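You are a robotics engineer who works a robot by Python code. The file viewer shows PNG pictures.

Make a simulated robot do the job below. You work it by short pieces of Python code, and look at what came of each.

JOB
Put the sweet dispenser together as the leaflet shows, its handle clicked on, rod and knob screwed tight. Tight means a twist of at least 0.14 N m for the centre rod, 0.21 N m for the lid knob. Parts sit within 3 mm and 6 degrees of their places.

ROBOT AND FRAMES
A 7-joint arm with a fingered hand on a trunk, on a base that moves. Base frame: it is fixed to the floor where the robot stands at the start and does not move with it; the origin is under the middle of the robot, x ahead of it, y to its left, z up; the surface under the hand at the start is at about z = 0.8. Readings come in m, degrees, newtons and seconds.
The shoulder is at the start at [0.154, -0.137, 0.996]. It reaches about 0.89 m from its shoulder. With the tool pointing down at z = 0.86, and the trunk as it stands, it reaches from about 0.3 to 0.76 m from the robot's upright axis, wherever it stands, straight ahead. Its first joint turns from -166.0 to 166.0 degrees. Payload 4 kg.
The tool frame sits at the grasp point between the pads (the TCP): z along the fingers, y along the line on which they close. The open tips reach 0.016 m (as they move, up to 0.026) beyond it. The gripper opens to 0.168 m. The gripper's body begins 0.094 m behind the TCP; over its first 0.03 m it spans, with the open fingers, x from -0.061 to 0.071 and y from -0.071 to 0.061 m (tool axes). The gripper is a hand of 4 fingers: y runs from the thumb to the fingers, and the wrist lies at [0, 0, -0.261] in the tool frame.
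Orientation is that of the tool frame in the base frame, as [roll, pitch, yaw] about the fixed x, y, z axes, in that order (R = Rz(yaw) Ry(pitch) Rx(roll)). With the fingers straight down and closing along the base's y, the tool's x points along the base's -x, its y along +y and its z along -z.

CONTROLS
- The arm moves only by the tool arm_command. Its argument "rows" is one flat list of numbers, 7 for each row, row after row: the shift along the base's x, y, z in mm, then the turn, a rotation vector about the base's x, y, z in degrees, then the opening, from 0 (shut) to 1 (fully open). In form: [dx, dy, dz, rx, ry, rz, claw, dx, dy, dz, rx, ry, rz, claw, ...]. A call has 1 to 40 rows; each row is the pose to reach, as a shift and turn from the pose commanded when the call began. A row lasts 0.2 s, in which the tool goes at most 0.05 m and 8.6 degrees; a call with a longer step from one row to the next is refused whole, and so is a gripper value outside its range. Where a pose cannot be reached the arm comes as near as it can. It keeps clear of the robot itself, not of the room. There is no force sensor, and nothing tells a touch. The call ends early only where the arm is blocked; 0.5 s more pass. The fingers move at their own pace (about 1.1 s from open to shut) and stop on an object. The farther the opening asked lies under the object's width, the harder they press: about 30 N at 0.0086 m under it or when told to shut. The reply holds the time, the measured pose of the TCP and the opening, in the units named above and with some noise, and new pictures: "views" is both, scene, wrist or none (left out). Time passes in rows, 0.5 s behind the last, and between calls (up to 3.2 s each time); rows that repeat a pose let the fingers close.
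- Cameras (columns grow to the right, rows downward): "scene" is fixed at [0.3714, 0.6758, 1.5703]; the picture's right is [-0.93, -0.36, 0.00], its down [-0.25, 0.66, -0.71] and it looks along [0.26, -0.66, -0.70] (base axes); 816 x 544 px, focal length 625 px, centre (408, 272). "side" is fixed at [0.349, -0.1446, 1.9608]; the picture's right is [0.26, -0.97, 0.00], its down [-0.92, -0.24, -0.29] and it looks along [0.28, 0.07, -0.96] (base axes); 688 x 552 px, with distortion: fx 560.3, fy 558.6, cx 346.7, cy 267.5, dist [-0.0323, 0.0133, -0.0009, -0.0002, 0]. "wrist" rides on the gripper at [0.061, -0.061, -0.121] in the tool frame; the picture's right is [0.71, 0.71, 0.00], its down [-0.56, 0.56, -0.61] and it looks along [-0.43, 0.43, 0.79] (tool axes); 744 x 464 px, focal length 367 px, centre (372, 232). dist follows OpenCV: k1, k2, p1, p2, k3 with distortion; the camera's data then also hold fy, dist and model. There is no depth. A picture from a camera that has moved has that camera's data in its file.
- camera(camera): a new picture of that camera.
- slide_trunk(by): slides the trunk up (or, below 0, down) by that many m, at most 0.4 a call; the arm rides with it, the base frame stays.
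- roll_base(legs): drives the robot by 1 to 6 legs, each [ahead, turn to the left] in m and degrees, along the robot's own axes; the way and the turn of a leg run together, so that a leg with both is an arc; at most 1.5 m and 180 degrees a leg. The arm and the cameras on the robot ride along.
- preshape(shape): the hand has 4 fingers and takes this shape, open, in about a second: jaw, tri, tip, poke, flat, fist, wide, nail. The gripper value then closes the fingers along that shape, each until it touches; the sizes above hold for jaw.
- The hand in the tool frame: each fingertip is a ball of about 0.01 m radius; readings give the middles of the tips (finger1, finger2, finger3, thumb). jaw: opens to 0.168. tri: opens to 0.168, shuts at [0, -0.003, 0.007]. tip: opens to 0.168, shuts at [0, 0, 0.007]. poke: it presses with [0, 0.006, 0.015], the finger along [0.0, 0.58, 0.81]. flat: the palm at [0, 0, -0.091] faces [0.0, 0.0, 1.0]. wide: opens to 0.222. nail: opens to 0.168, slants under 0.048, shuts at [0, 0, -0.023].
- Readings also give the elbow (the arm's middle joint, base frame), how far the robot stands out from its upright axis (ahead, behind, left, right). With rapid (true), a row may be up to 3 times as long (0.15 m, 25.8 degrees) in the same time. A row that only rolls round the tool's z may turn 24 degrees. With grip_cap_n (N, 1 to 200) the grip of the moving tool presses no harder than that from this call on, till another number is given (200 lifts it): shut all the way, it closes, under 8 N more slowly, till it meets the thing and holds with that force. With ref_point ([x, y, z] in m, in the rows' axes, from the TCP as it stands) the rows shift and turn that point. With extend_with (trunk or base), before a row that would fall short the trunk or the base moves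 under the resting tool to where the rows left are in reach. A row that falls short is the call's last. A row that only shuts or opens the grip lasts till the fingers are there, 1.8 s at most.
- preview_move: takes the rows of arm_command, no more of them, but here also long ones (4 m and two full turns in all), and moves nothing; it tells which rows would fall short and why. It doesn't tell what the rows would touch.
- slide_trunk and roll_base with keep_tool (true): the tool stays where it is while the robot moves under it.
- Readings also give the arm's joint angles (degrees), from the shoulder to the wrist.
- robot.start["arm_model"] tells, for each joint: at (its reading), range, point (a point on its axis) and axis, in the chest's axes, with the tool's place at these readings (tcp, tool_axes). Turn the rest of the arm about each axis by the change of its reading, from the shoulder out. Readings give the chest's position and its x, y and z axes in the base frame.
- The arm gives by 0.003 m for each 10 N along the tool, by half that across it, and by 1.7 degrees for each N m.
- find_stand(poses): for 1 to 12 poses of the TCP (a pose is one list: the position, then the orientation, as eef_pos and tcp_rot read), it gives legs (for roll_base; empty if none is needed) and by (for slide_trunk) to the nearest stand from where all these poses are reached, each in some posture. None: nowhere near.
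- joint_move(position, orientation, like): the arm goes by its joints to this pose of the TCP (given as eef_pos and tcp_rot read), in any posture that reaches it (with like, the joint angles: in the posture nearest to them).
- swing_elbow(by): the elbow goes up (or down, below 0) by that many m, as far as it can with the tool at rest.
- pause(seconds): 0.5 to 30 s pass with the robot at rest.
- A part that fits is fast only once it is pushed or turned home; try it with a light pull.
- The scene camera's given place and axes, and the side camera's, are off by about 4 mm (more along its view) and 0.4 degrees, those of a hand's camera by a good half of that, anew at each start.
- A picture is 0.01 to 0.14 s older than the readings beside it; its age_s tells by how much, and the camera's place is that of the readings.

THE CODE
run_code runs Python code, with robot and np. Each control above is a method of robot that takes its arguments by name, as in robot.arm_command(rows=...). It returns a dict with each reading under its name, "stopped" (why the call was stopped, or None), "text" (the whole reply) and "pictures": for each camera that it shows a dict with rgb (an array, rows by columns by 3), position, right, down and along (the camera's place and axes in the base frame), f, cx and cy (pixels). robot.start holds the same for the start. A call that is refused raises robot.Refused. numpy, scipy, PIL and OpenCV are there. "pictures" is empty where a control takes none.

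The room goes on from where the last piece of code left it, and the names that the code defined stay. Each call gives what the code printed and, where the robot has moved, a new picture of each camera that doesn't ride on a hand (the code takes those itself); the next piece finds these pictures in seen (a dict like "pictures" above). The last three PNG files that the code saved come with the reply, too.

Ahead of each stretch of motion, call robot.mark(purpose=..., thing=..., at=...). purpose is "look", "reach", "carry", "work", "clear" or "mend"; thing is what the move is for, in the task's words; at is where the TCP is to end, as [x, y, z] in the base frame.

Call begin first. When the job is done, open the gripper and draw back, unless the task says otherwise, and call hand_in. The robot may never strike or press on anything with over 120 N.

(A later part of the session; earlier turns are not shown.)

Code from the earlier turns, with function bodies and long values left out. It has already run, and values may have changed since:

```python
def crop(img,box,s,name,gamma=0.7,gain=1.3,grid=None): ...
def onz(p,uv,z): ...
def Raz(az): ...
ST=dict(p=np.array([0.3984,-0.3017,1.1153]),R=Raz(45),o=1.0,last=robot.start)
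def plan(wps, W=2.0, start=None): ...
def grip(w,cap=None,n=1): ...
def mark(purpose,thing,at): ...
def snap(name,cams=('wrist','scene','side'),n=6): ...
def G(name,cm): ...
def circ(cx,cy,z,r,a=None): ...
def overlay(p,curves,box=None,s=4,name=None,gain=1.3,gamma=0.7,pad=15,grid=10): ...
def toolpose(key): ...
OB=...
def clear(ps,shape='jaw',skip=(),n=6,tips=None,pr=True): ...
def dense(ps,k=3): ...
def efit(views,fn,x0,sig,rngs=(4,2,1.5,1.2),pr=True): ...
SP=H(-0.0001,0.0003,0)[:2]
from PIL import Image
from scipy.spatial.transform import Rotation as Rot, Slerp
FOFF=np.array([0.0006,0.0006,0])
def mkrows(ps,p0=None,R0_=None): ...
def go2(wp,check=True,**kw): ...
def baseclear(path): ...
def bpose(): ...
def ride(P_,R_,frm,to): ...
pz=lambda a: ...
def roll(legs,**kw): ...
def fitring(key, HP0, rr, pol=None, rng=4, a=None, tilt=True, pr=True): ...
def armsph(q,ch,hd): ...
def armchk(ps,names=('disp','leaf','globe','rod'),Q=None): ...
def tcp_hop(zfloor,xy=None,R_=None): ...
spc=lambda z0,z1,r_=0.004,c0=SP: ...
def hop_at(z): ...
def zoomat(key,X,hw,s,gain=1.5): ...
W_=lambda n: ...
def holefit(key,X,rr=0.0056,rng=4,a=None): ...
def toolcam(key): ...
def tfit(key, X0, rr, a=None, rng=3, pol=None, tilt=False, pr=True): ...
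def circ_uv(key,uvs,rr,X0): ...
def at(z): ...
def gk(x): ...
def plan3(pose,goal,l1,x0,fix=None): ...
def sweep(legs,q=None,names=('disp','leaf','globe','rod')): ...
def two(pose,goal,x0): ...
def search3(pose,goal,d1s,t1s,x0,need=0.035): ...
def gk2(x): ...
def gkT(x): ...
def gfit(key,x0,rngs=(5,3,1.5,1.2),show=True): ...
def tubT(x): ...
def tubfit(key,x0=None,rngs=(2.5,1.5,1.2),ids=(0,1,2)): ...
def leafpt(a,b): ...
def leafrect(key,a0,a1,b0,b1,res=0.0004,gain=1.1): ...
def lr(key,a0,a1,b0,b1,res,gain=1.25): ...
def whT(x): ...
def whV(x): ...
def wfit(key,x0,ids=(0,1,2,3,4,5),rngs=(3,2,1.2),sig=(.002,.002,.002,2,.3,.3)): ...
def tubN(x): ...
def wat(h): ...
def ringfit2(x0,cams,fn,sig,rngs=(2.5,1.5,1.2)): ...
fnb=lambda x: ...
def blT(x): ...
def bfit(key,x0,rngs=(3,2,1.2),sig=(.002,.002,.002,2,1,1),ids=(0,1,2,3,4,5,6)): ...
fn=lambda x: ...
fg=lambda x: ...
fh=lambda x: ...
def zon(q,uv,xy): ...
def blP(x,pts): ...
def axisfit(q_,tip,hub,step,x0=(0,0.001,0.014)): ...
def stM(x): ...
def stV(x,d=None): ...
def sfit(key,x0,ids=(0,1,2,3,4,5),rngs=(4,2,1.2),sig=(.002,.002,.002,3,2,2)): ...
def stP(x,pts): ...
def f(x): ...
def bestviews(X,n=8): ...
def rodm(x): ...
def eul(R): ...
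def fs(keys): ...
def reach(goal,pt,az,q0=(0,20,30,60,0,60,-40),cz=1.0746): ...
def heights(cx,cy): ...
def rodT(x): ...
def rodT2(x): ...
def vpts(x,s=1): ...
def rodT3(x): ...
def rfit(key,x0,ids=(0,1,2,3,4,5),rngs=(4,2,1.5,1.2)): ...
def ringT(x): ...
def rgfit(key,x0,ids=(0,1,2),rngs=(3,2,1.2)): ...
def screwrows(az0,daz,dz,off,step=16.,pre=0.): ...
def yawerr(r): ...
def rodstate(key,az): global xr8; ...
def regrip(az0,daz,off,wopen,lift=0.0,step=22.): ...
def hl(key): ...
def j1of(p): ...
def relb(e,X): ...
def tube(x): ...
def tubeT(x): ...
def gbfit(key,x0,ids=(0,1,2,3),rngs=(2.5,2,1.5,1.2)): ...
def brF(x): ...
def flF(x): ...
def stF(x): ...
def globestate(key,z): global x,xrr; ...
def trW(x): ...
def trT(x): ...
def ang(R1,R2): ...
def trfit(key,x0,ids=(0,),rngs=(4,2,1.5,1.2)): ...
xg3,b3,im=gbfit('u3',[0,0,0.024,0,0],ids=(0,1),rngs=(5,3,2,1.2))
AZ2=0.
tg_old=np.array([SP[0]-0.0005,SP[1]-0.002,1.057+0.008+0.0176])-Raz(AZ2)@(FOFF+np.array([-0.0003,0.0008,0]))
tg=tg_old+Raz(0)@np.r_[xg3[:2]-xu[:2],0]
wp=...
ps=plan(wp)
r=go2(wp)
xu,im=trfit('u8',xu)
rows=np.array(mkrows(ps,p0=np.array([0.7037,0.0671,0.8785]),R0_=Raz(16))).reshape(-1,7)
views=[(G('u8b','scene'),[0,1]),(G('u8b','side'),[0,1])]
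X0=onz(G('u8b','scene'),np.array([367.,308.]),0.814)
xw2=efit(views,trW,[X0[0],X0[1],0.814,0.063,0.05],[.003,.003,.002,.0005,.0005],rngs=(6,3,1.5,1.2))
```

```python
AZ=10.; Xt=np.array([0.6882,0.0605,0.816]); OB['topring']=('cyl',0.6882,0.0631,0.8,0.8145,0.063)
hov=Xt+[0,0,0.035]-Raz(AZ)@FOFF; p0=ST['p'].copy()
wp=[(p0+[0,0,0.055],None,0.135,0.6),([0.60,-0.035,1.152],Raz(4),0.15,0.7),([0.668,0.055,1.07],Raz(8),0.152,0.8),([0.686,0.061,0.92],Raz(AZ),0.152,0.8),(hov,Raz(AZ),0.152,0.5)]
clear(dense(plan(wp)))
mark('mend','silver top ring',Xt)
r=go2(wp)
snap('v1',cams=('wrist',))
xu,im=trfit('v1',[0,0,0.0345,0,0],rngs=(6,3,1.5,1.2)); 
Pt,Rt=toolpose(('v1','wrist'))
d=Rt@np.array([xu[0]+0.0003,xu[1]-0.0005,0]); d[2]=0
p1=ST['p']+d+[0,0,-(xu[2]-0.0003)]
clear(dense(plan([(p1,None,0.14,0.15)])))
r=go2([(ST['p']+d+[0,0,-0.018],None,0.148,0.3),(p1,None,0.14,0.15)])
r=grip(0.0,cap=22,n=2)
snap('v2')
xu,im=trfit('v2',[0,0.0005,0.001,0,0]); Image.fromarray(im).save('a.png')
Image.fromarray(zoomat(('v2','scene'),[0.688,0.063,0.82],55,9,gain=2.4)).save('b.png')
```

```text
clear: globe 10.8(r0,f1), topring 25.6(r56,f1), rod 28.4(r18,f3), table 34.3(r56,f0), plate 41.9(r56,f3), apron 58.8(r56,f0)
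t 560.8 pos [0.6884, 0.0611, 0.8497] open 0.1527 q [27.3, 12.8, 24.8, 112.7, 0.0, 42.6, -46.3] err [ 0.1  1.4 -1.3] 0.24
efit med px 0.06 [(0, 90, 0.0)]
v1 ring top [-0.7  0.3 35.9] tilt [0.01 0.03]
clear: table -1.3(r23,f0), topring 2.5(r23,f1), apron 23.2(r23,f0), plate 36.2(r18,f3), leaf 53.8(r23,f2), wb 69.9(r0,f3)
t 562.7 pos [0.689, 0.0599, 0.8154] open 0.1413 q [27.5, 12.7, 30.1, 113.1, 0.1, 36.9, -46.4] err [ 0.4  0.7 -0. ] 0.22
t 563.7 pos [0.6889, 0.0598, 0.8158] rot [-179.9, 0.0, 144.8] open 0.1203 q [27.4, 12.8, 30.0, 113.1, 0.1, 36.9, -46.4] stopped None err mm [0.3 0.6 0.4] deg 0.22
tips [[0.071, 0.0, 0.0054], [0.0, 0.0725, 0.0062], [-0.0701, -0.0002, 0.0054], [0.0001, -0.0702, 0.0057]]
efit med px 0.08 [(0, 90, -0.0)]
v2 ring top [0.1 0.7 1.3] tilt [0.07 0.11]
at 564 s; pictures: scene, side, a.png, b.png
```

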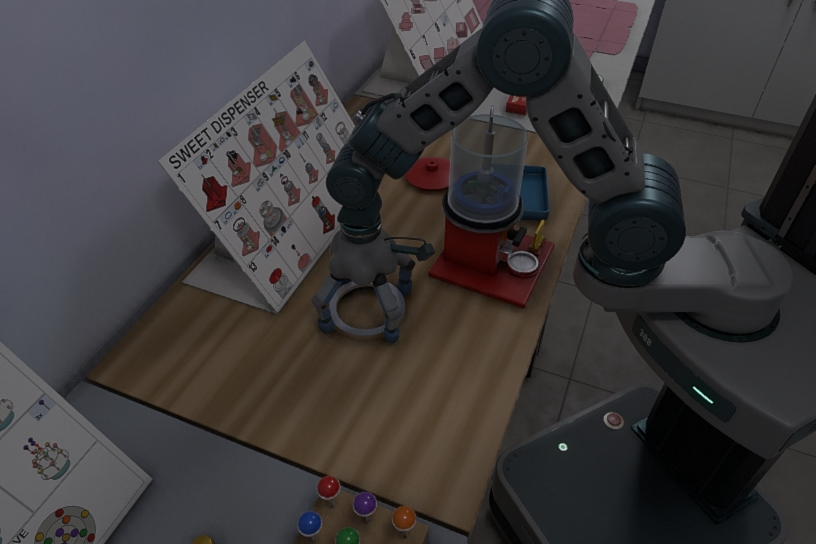

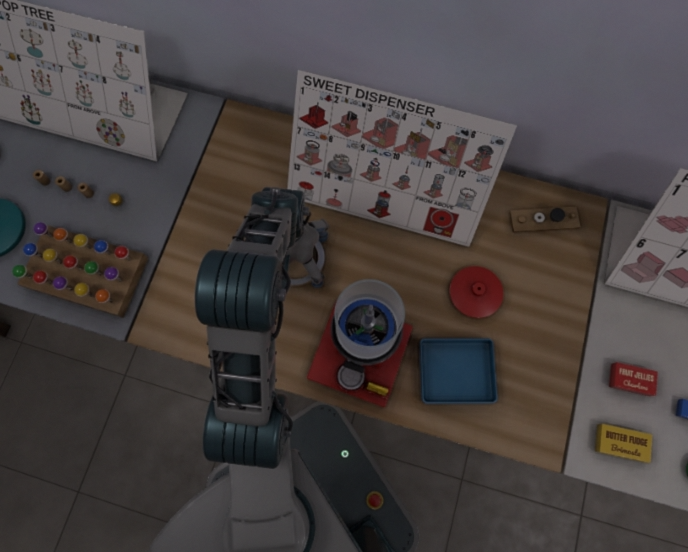

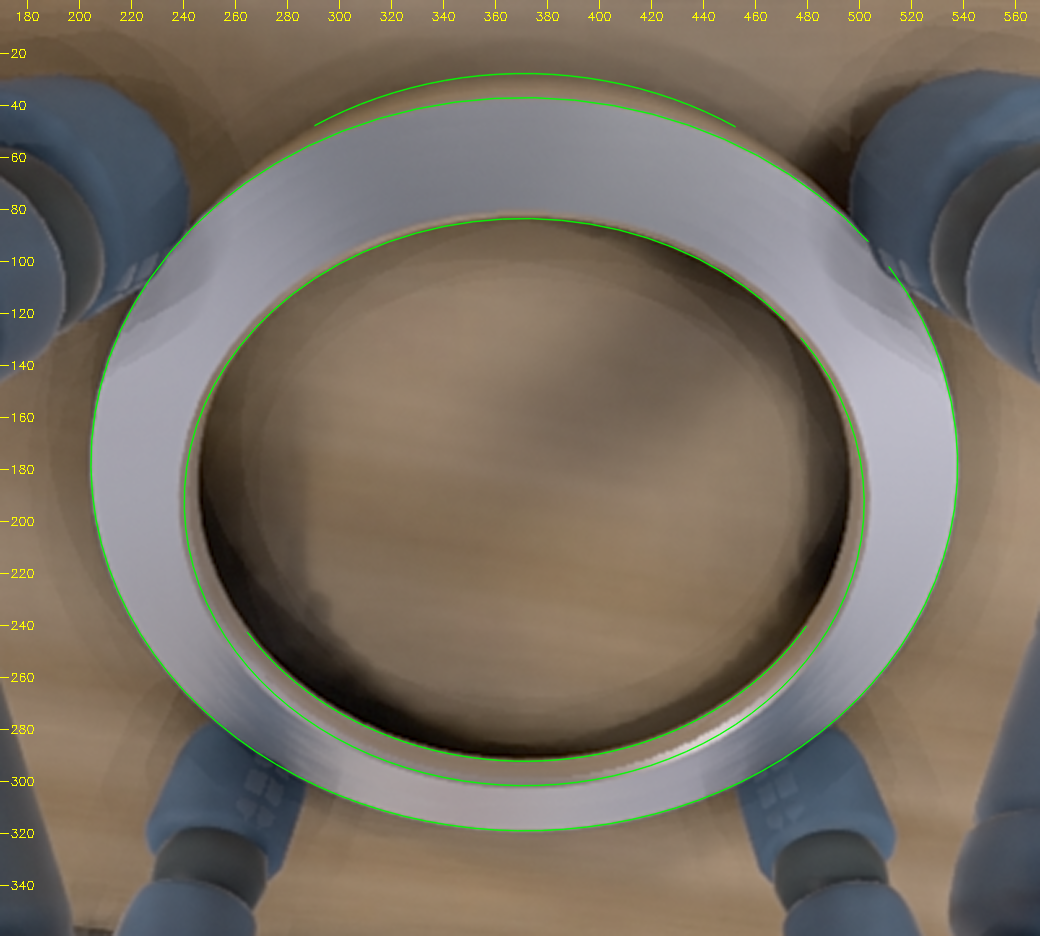

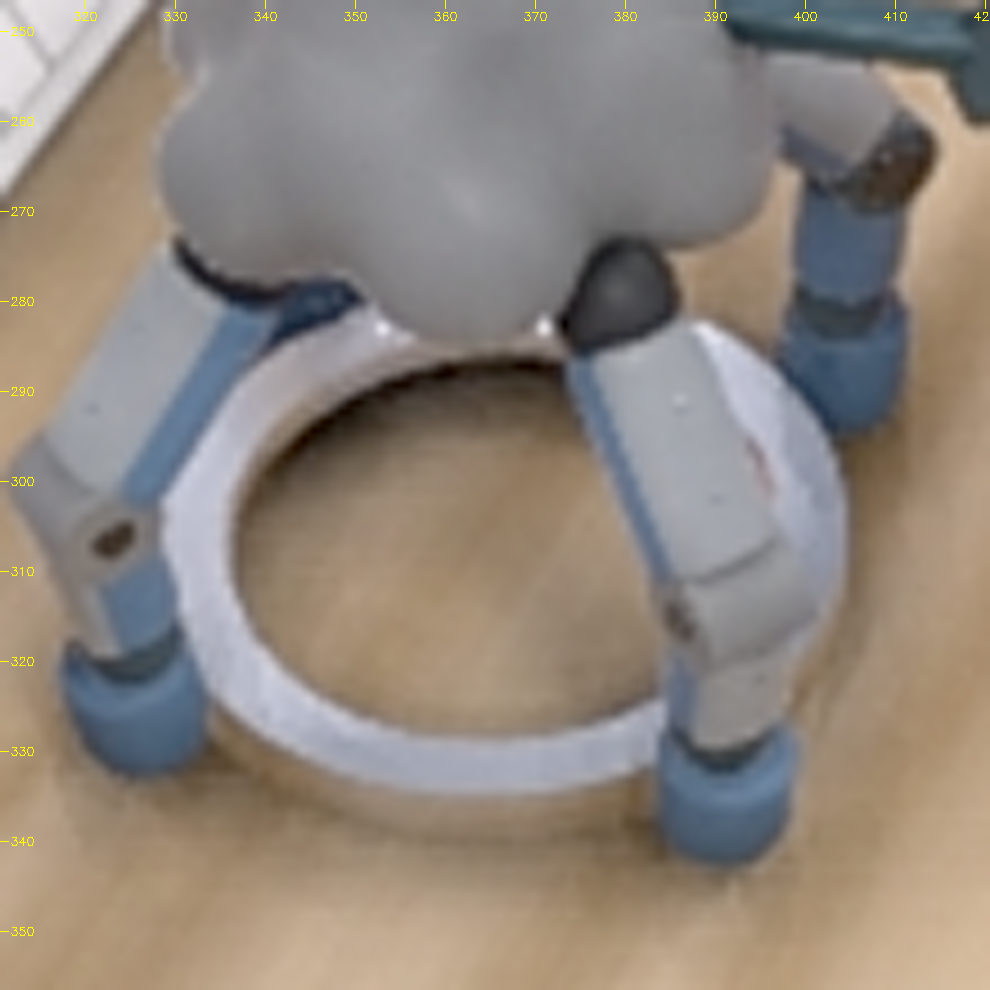

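```python
snap('v3',cams=('wrist',))
xu,im=trfit('v3',xu)
Image.fromarray(np.vstack([np.hstack([crop(G(k,'wrist')['rgb'],(170,20,290,150),2.6,None,gain=1.8,grid=20) for k in ('u2','u5','u6','v3')]),np.hstack([crop(G(k,'wrist')['rgb'],(420,240,540,370),2.6,None,gain=1.8,grid=20) for k in ('u2','u5','u6','v3')])])).save('a.png')
print(ST['last']['text'][:400])
```

```text
efit med px 0.08 [(0, 90, -0.0)]
v3 ring top [0.1 0.7 1.3] tilt [0.07 0.1 ]
clock: 563.7
eef_pos: [0.6889, 0.0598, 0.8158]
tcp_rot: [-179.9, 0.0, 144.8]
opening: 0.1203
shape: jaw
fingertips: [[0.071, 0.0, 0.0054], [0.0, 0.0725, 0.0062], [-0.0701, -0.0002, 0.0054], [0.0001, -0.0702, 0.0057]]
joint angles: [27.4, 12.8, 30.0, 113.1, 0.1, 36.9, -46.4]
elbow: [0.4918, 0.0323, 1.286]
joints allow a turn about the tool's z of: [230.0, -140.0]
trunk travel left (down, up): [-0.5
at 564 s; pictures: a.png
```

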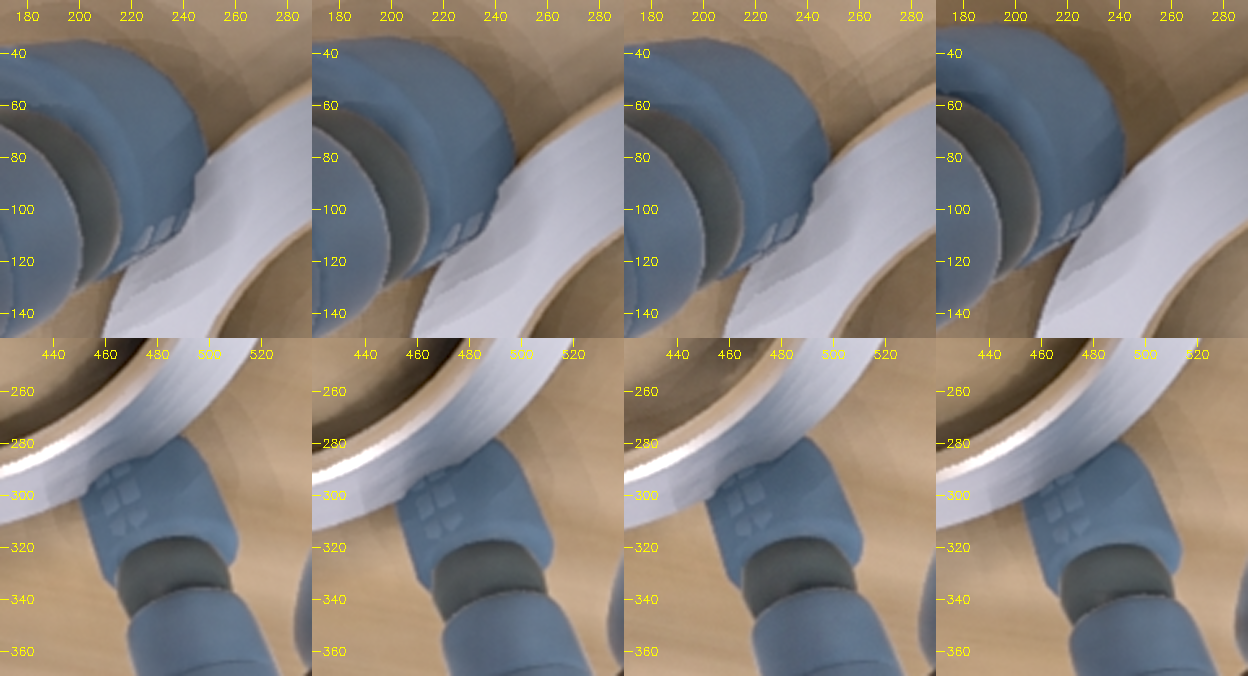

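```python
p0=ST['p'].copy()
r=go2([(p0+[0,0,0.014],None,None,0.06)]); print(r['fingertips'])
snap('v4',cams=('wrist',),n=4); xu,im=trfit('v4',xu); Image.fromarray(im).save('a.png')
```

```text
t 565.8 pos [0.6908, 0.0604, 0.8271] open 0.1173 q [27.5, 12.7, 28.2, 113.0, 0.0, 38.9, -46.4] err [ 2.2  1.2 -2.3] 0.22
[[0.0695, -0.0001, 0.0076], [0.0006, 0.0701, 0.0069], [-0.068, -0.0002, 0.0066], [0.0002, -0.0675, 0.0077]]
efit med px 0.09 [(0, 80, 0.0)]
v4 ring top [0.2 1.  1.8] tilt [0.18 0.07]
at 566 s; pictures: scene, side, a.png
```

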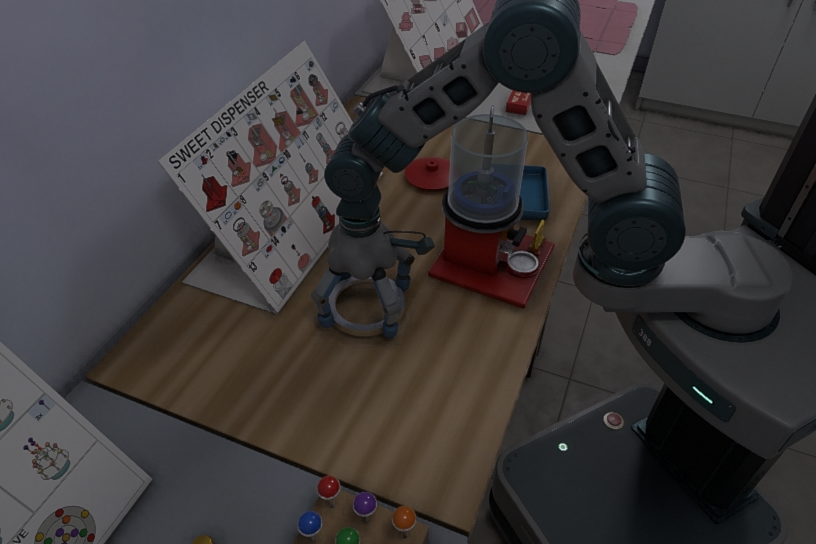

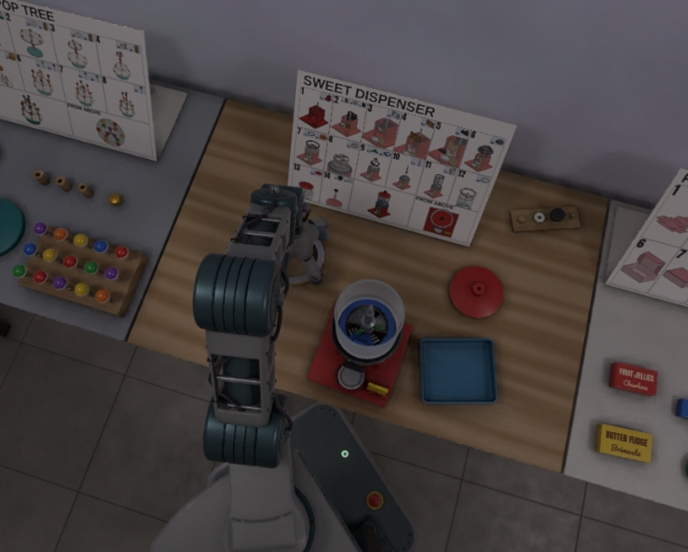

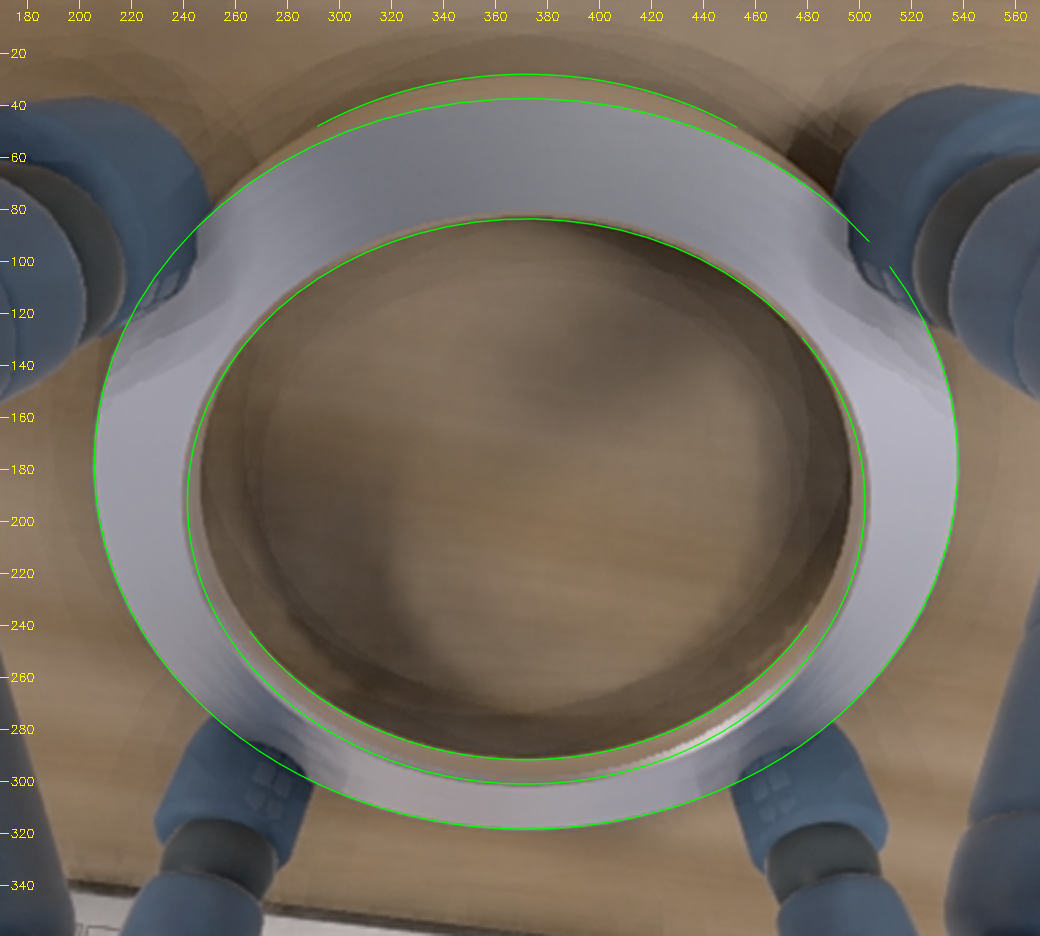

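```python
mark('carry','silver top ring',[SP[0],SP[1],1.066])
def watch(key):
    global xu
    snap(key,cams=('wrist',),n=3); x_,im=trfit(key,xu); r=ST['last']; print('   tips',r['fingertips']); ok=abs(x_[2]-xu[2])<0.0005 and abs(x_[3:5]-xu[3:5]).max()<0.5 and r['opening']>0.11
    if ok: xu=x_
    return ok
for k,pt in enumerate([[0.687,0.058,0.92],[0.682,0.053,1.01]]):
    r=go2([(pt,None,None,0.18)])
    if not watch('v5%d'%k): print('CHANGED'); break
```

```text
t 569.0 pos [0.6869, 0.0589, 0.9181] open 0.1174 q [27.6, 12.6, 16.1, 109.5, 0.0, 54.5, -46.4] err [-0.1  0.9 -1.9] 0.24
efit med px 0.1 [(0, 78, 0.0)]
v50 ring top [0.2 1.  1.8] tilt [0.19 0.14]
   tips [[0.0695, -0.0001, 0.0076], [0.0006, 0.0701, 0.0069], [-0.068, -0.0002, 0.0066], [0.0002, -0.0675, 0.0077]]
t 572.4 pos [0.6828, 0.0538, 1.0069] open 0.1173 q [28.5, 12.1, 8.2, 101.1, 0.1, 70.8, -46.9] err [ 0.8  0.8 -3.1] 0.22
efit med px 0.1 [(0, 79, 0.0)]
v51 ring top [0.2 1.  1.8] tilt [0.11 0.15]
   tips [[0.0695, -0.0001, 0.0076], [0.0006, 0.0701, 0.0069], [-0.068, -0.0002, 0.0066], [0.0002, -0.0675, 0.0077]]
at 572 s; pictures: scene, side
```

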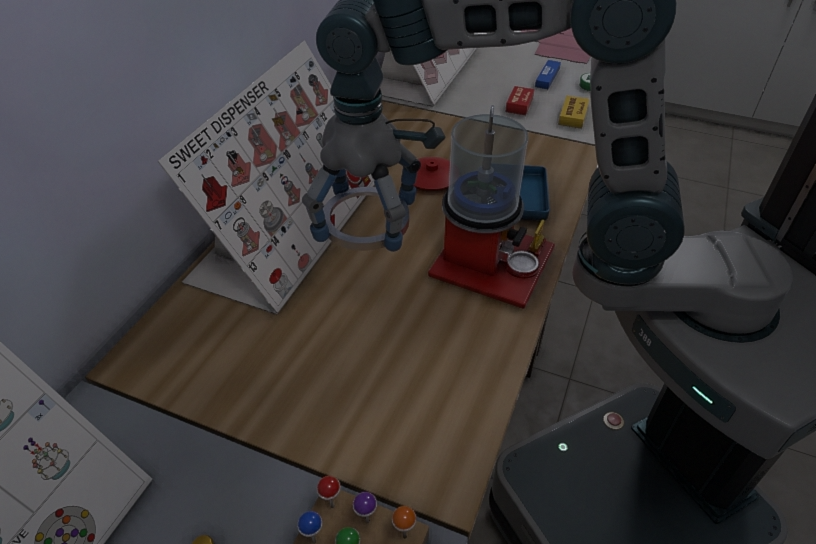

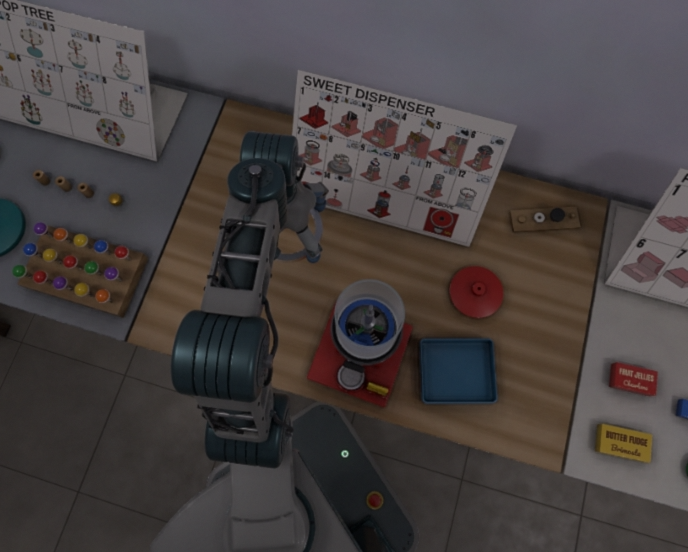

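```python
xg8,b8,im=gbfit('u8',[0.001,-0.001,0.024,0,0],ids=(0,1),rngs=(5,3,2,1.2))
Gc=np.array([0.55435802,-0.13044853,0])+Raz(0)@(FOFF+np.r_[xg8[:2],0]); Gc3=tg_old*[1,1,0]+Raz(0)@(FOFF+np.r_[xg3[:2],0]); print('globe centre in cmd frame',Gc,Gc3)
Gm=(Gc+Gc3)/2
tg=Gm-ST['R']@(FOFF+np.r_[xu[:2],0]); tg[2]=1.0826
segs=[[([0.665,0.03,1.09],None,None,0.18),([0.625,-0.025,1.136],None,None,0.18)],[([0.59,-0.078,1.14],None,None,0.18),(np.r_[tg[:2],1.138],None,None,0.18),(tg,None,None,0.18)]]
clear(dense(plan(segs[0]+segs[1])),skip=('topring',))
for k,wp in enumerate(segs):
    r=go2(wp)
    if not watch('v6%d'%k): print('CHANGED'); break
snap('v7'); Image.fromarray(crop(G('v7','wrist')['rgb'],(170,0,570,360),2.8,None,grid=20)).save('a.png')
Image.fromarray(zoomat(('v7','scene'),[*SP[:2],1.06],60,7,gain=2.0)).save('b.png')
```

```text
efit med px 0.19 [(0, 72, 0.1), (1, 44, -0.2)]
u8 top [-0.6  0.1 23.5] tilt [0.32 0.12] bottom [ -0.3  -0.6 149.3]
globe centre in cmd frame [ 0.55480465 -0.12994084  0.        ] [ 0.55574875 -0.12957021  0.        ]
clear: rod -10.4(r126,f1), globe 32.5(r140,f3), spindle 77.4(r140,f1), stirrer 90.4(r140,f0), bluetab 98.1(r140,f0), whub 103.9(r140,f0)
t 577.7 pos [0.6247, -0.0239, 1.1335] open 0.1174 q [36.1, 14.1, -6.9, 92.9, -0.6, 94.1, -55.7] err [-0.3  1.1 -2.5] 0.22
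efit med px 0.12 [(0, 77, 0.0)]
v60 ring top [0.1 1.  1.9] tilt [0.19 0.19]
   tips [[0.0695, -0.0001, 0.0076], [0.0006, 0.0701, 0.0069], [-0.068, -0.0002, 0.0066], [0.0002, -0.0675, 0.0077]]
t 583.5 pos [0.5561, -0.1308, 1.0809] open 0.1174 q [51.4, 14.9, -21.5, 116.7, 0.6, 84.9, -73.1] err [ 1.2  0.7 -1.7] 0.24
efit med px 0.09 [(0, 79, 0.0)]
v61 ring top [0.  0.9 1.8] tilt [0.18 0.21]
   tips [[0.0695, -0.0001, 0.0076], [-0.0001, 0.0694, 0.0073], [-0.068, -0.0002, 0.0066], [0.0002, -0.0675, 0.0077]]
at 583 s; pictures: scene, side, a.png, b.png
```

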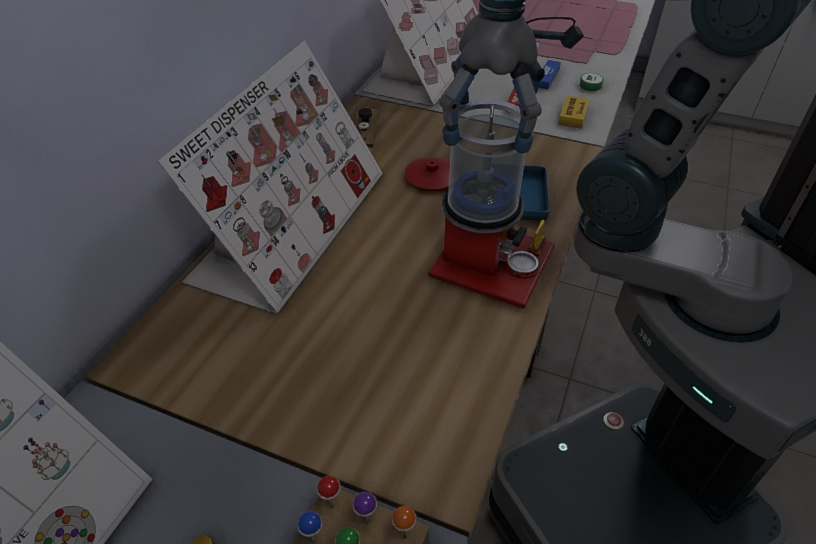

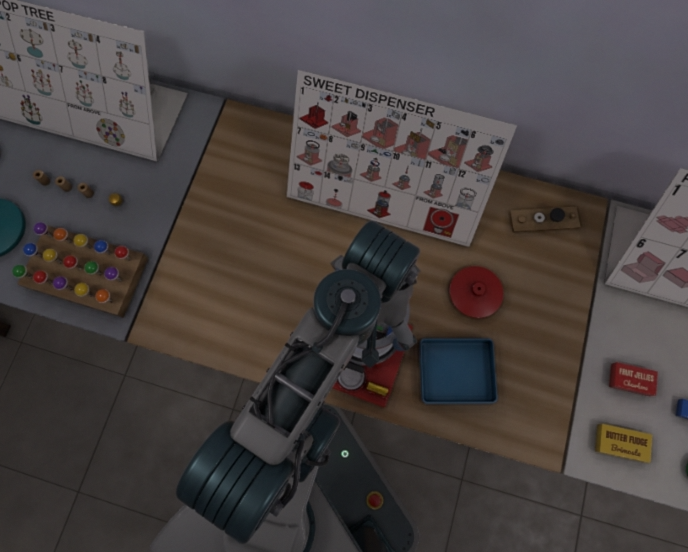

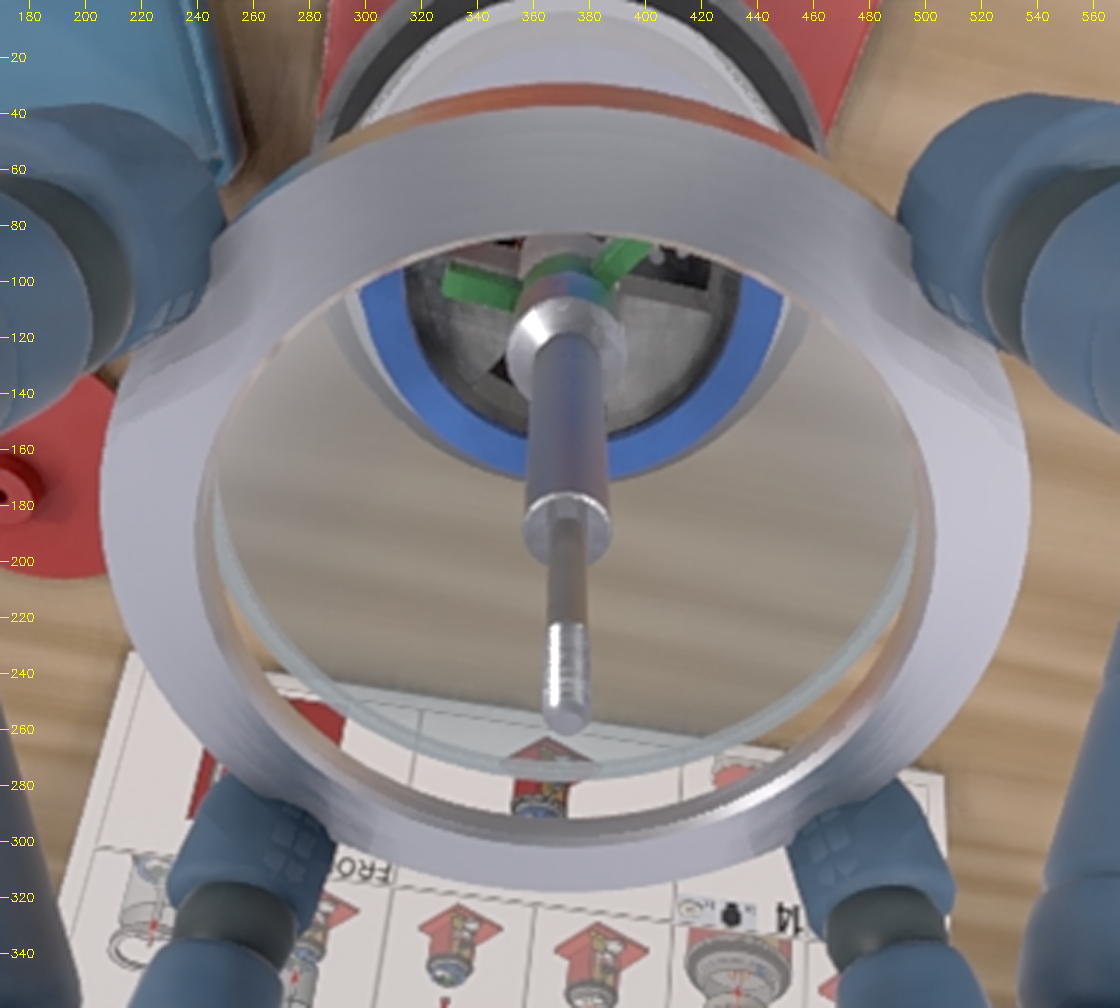

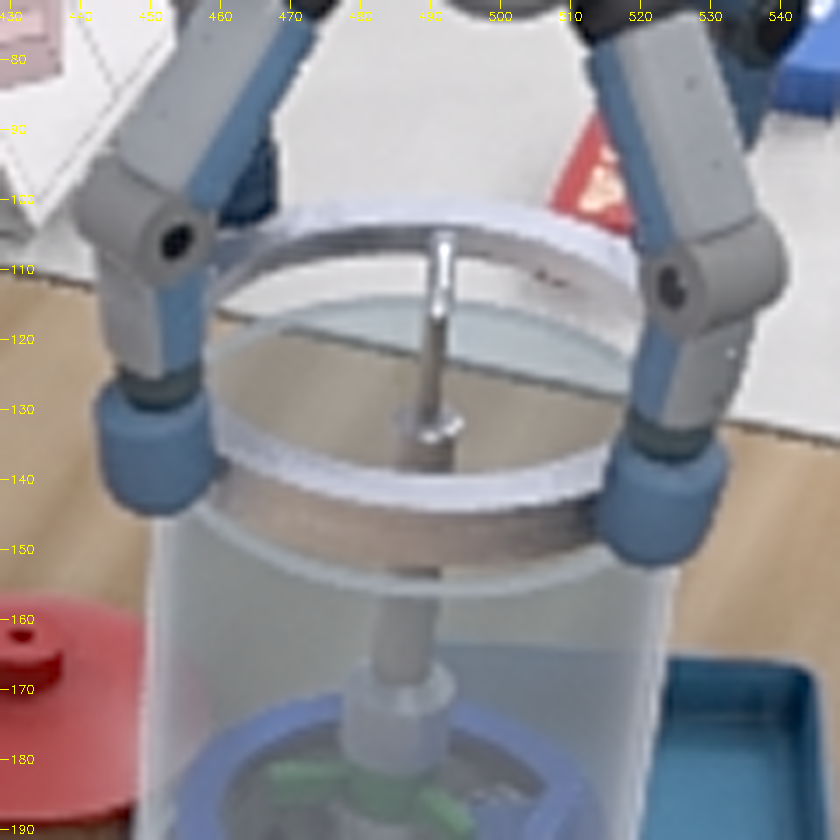

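```python
xa,im=rfit('u8',[-0.0013,0.0005,0.107,0,0],ids=(1,2,3,4),rngs=(4,2,1.2))
xb_,im=rfit('v7',[0.001,0.001,0.107,0,0],ids=(1,2,3,4),rngs=(4,2,1.2))
def rodat(x,z): R_=Rot.from_rotvec(np.radians([x[3],x[4],0])).as_matrix(); a=R_[:,2]; return x[:3]+a*(z-x[2])/a[2]
dg=Raz(0)@(np.r_[xg8[:2],0]-rodat(xa,0.0235)*[1,1,0]); print('globe-rod world',dg*1e3)
est=rodat(xb_,0.0235)+Raz(10).T@dg; print('globe by rod',est*1e3)
tc=toolcam('v7')
def farrim(x): return [circ(x[0],x[1],x[2],rr,135+np.arange(-70,71,2)) for rr in (0.0583,0.055)]
xf=efit([(tc,[0,1])],farrim,est,[.002,.002,.0005],rngs=(2,1.5,1.2)); print('globe by rim',xf*1e3,'ring',xu[:3]*1e3)
overlay(tc,farrim(xf),box=(220,160,520,310),s=4,name='a.png',grid=20);
```

```text
efit med px 0.17 [(1, 40, -0.0), (2, 21, 0.0), (3, 19, -0.1), (4, 18, 0.1)]
u8 bottom [ -1.2   0.3 106.8] tilt [0.16 0.08] at pads [-1.3  0.5 36.8]
efit med px 0.18 [(1, 40, -0.0), (2, 21, 0.1), (3, 20, -0.0), (4, 19, 0.1)]
v7 bottom [  0.5   1.  106.9] tilt [0.   0.04] at pads [ 0.4  1.  36.9]
globe-rod world [-0.85904724  0.19110384  0.        ]
globe by rod [ 1.23077465  0.71257332 23.5       ]
efit med px 0.15 [(0, 66, 0.0), (1, 39, -0.0)]
globe by rim [ 1.36169194  0.32634638 23.78402193] ring [0.04823074 0.92289974 1.79203516]
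at 583 s; pictures: a.png
```

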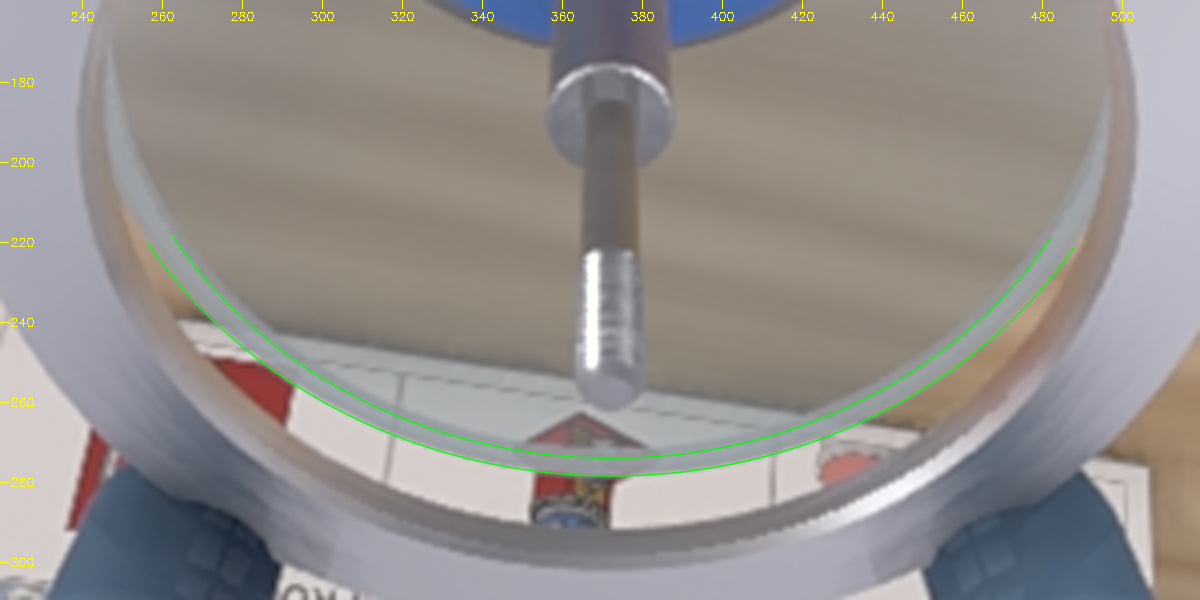

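```python
d=ST['R']@np.array([0.0012,-0.0004,0])
r=go2([(ST['p']+d+[0,0,-0.0052],None,None,0.05)])
def ringstate(key,z):
    global xu
    snap(key); xu,im=trfit(key,xu)
    xb_,im=rfit(key,[0.0,0.001,z+0.0833,0,0],ids=(1,2,3,4),rngs=(4,2,1.2))
    est=rodat(xb_,xb_[2]-0.0833)+Raz(10).T@dg; print('globe by rod',(est*1e3).round(1),'globe-ring',((est[:2]-xu[:2])*1e3).round(1),'ring top over globe top',round((est[2]-xu[2])*1e3,1))
    return est
est=ringstate('v8',0.0185)
Image.fromarray(crop(G('v8','wrist')['rgb'],(170,0,570,360),2.8,None,grid=20)).save('a.png')
Image.fromarray(zoomat(('v8','scene'),[*SP[:2],1.06],50,9,gain=2.0)).save('b.png')
```

```text
t 585.0 pos [0.5557, -0.1293, 1.0759] open 0.1174 q [51.4, 14.9, -21.7, 118.0, 0.5, 83.8, -73.0] err [ 2.   1.9 -1.5] 0.24
efit med px 0.09 [(0, 81, 0.0)]
v8 ring top [0.  0.9 1.8] tilt [0.15 0.23]
efit med px 0.18 [(1, 40, -0.1), (2, 21, 0.0), (3, 19, -0.0), (4, 16, 0.1)]
v8 bottom [ -0.6   1.3 101. ] tilt [-0.13  0.02] at pads [-0.6  1.1 31. ]
globe by rod [ 0.2  0.7 17.7] globe-ring [ 0.2 -0.2] ring top over globe top 15.9
at 585 s; pictures: scene, side, a.png, b.png
```

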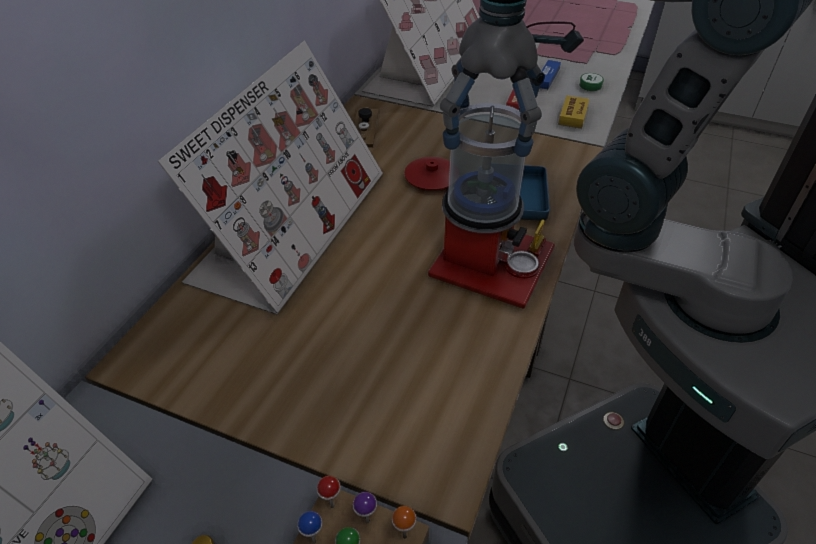

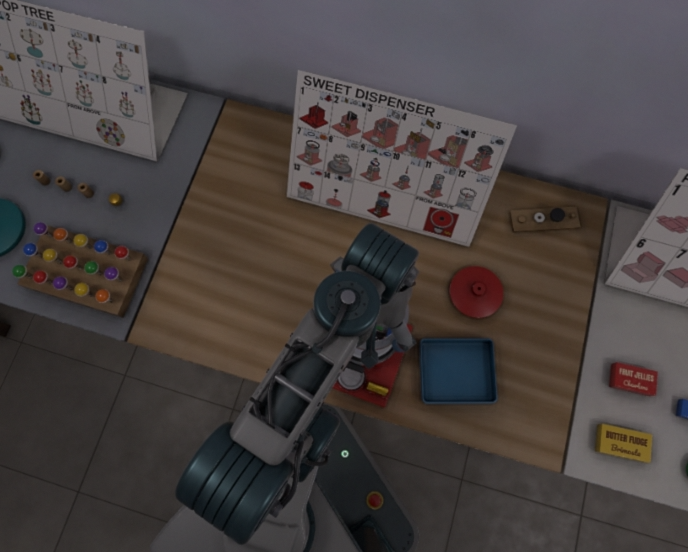

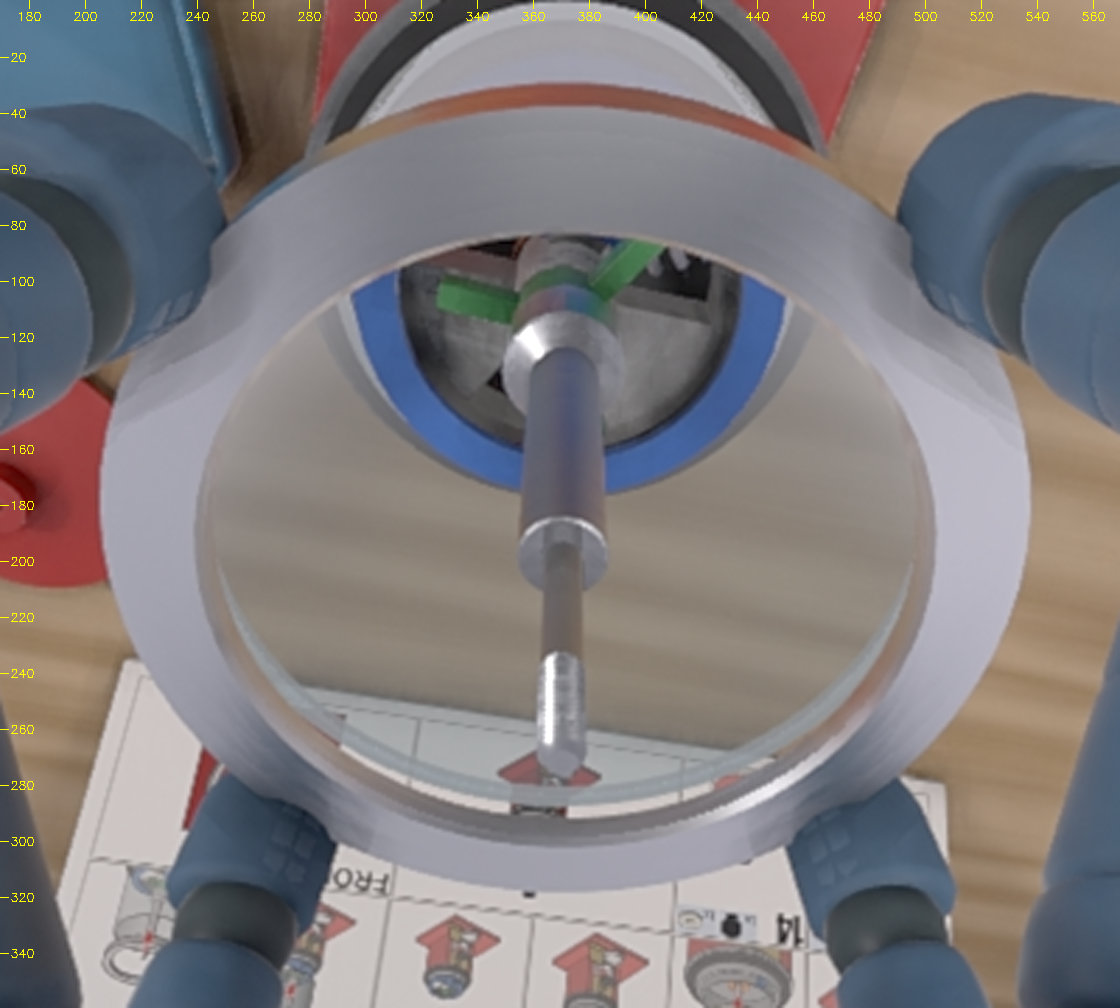

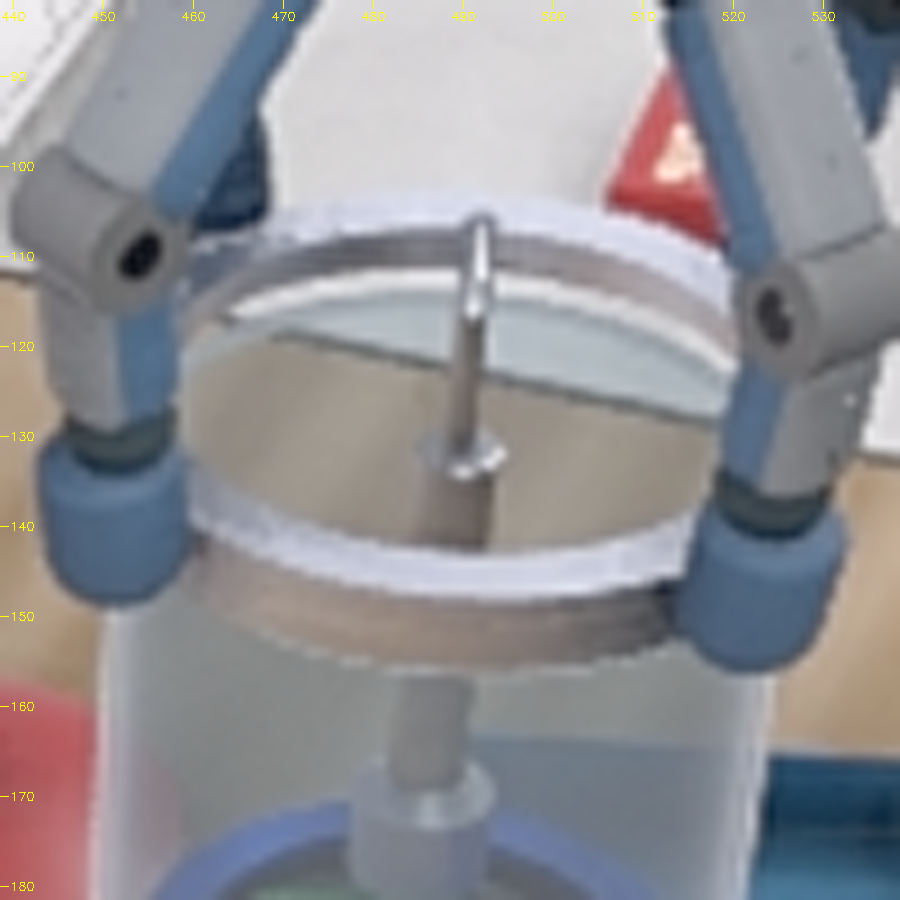

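```python
r=go2([(ST['p']+[0,0,-0.0102],None,None,0.045)])
est=ringstate('v9',0.008)
Image.fromarray(crop(G('v9','wrist')['rgb'],(170,0,570,360),2.8,None,grid=20)).save('a.png')
Image.fromarray(zoomat(('v9','scene'),[*SP[:2],1.06],50,9,gain=2.0)).save('b.png')
```

```text
t 587.2 pos [0.5559, -0.1291, 1.0656] open 0.1174 q [51.3, 15.1, -21.9, 120.0, 0.4, 81.9, -73.0] err [ 2.2  2.1 -1.6] 0.24
efit med px 0.1 [(0, 80, 0.0)]
v9 ring top [0.  0.9 1.8] tilt [0.2 0.2]
efit med px 0.16 [(1, 40, -0.1), (2, 21, 0.1), (3, 21, -0.1), (4, 16, 0.1)]
v9 bottom [-1.   1.5 90.9] tilt [-0.17 -0.01] at pads [-1.   1.3 20.9]
globe by rod [-0.2  0.9  7.6] globe-ring [-0.2  0. ] ring top over globe top 5.9
at 587 s; pictures: scene, side, a.png, b.png
```

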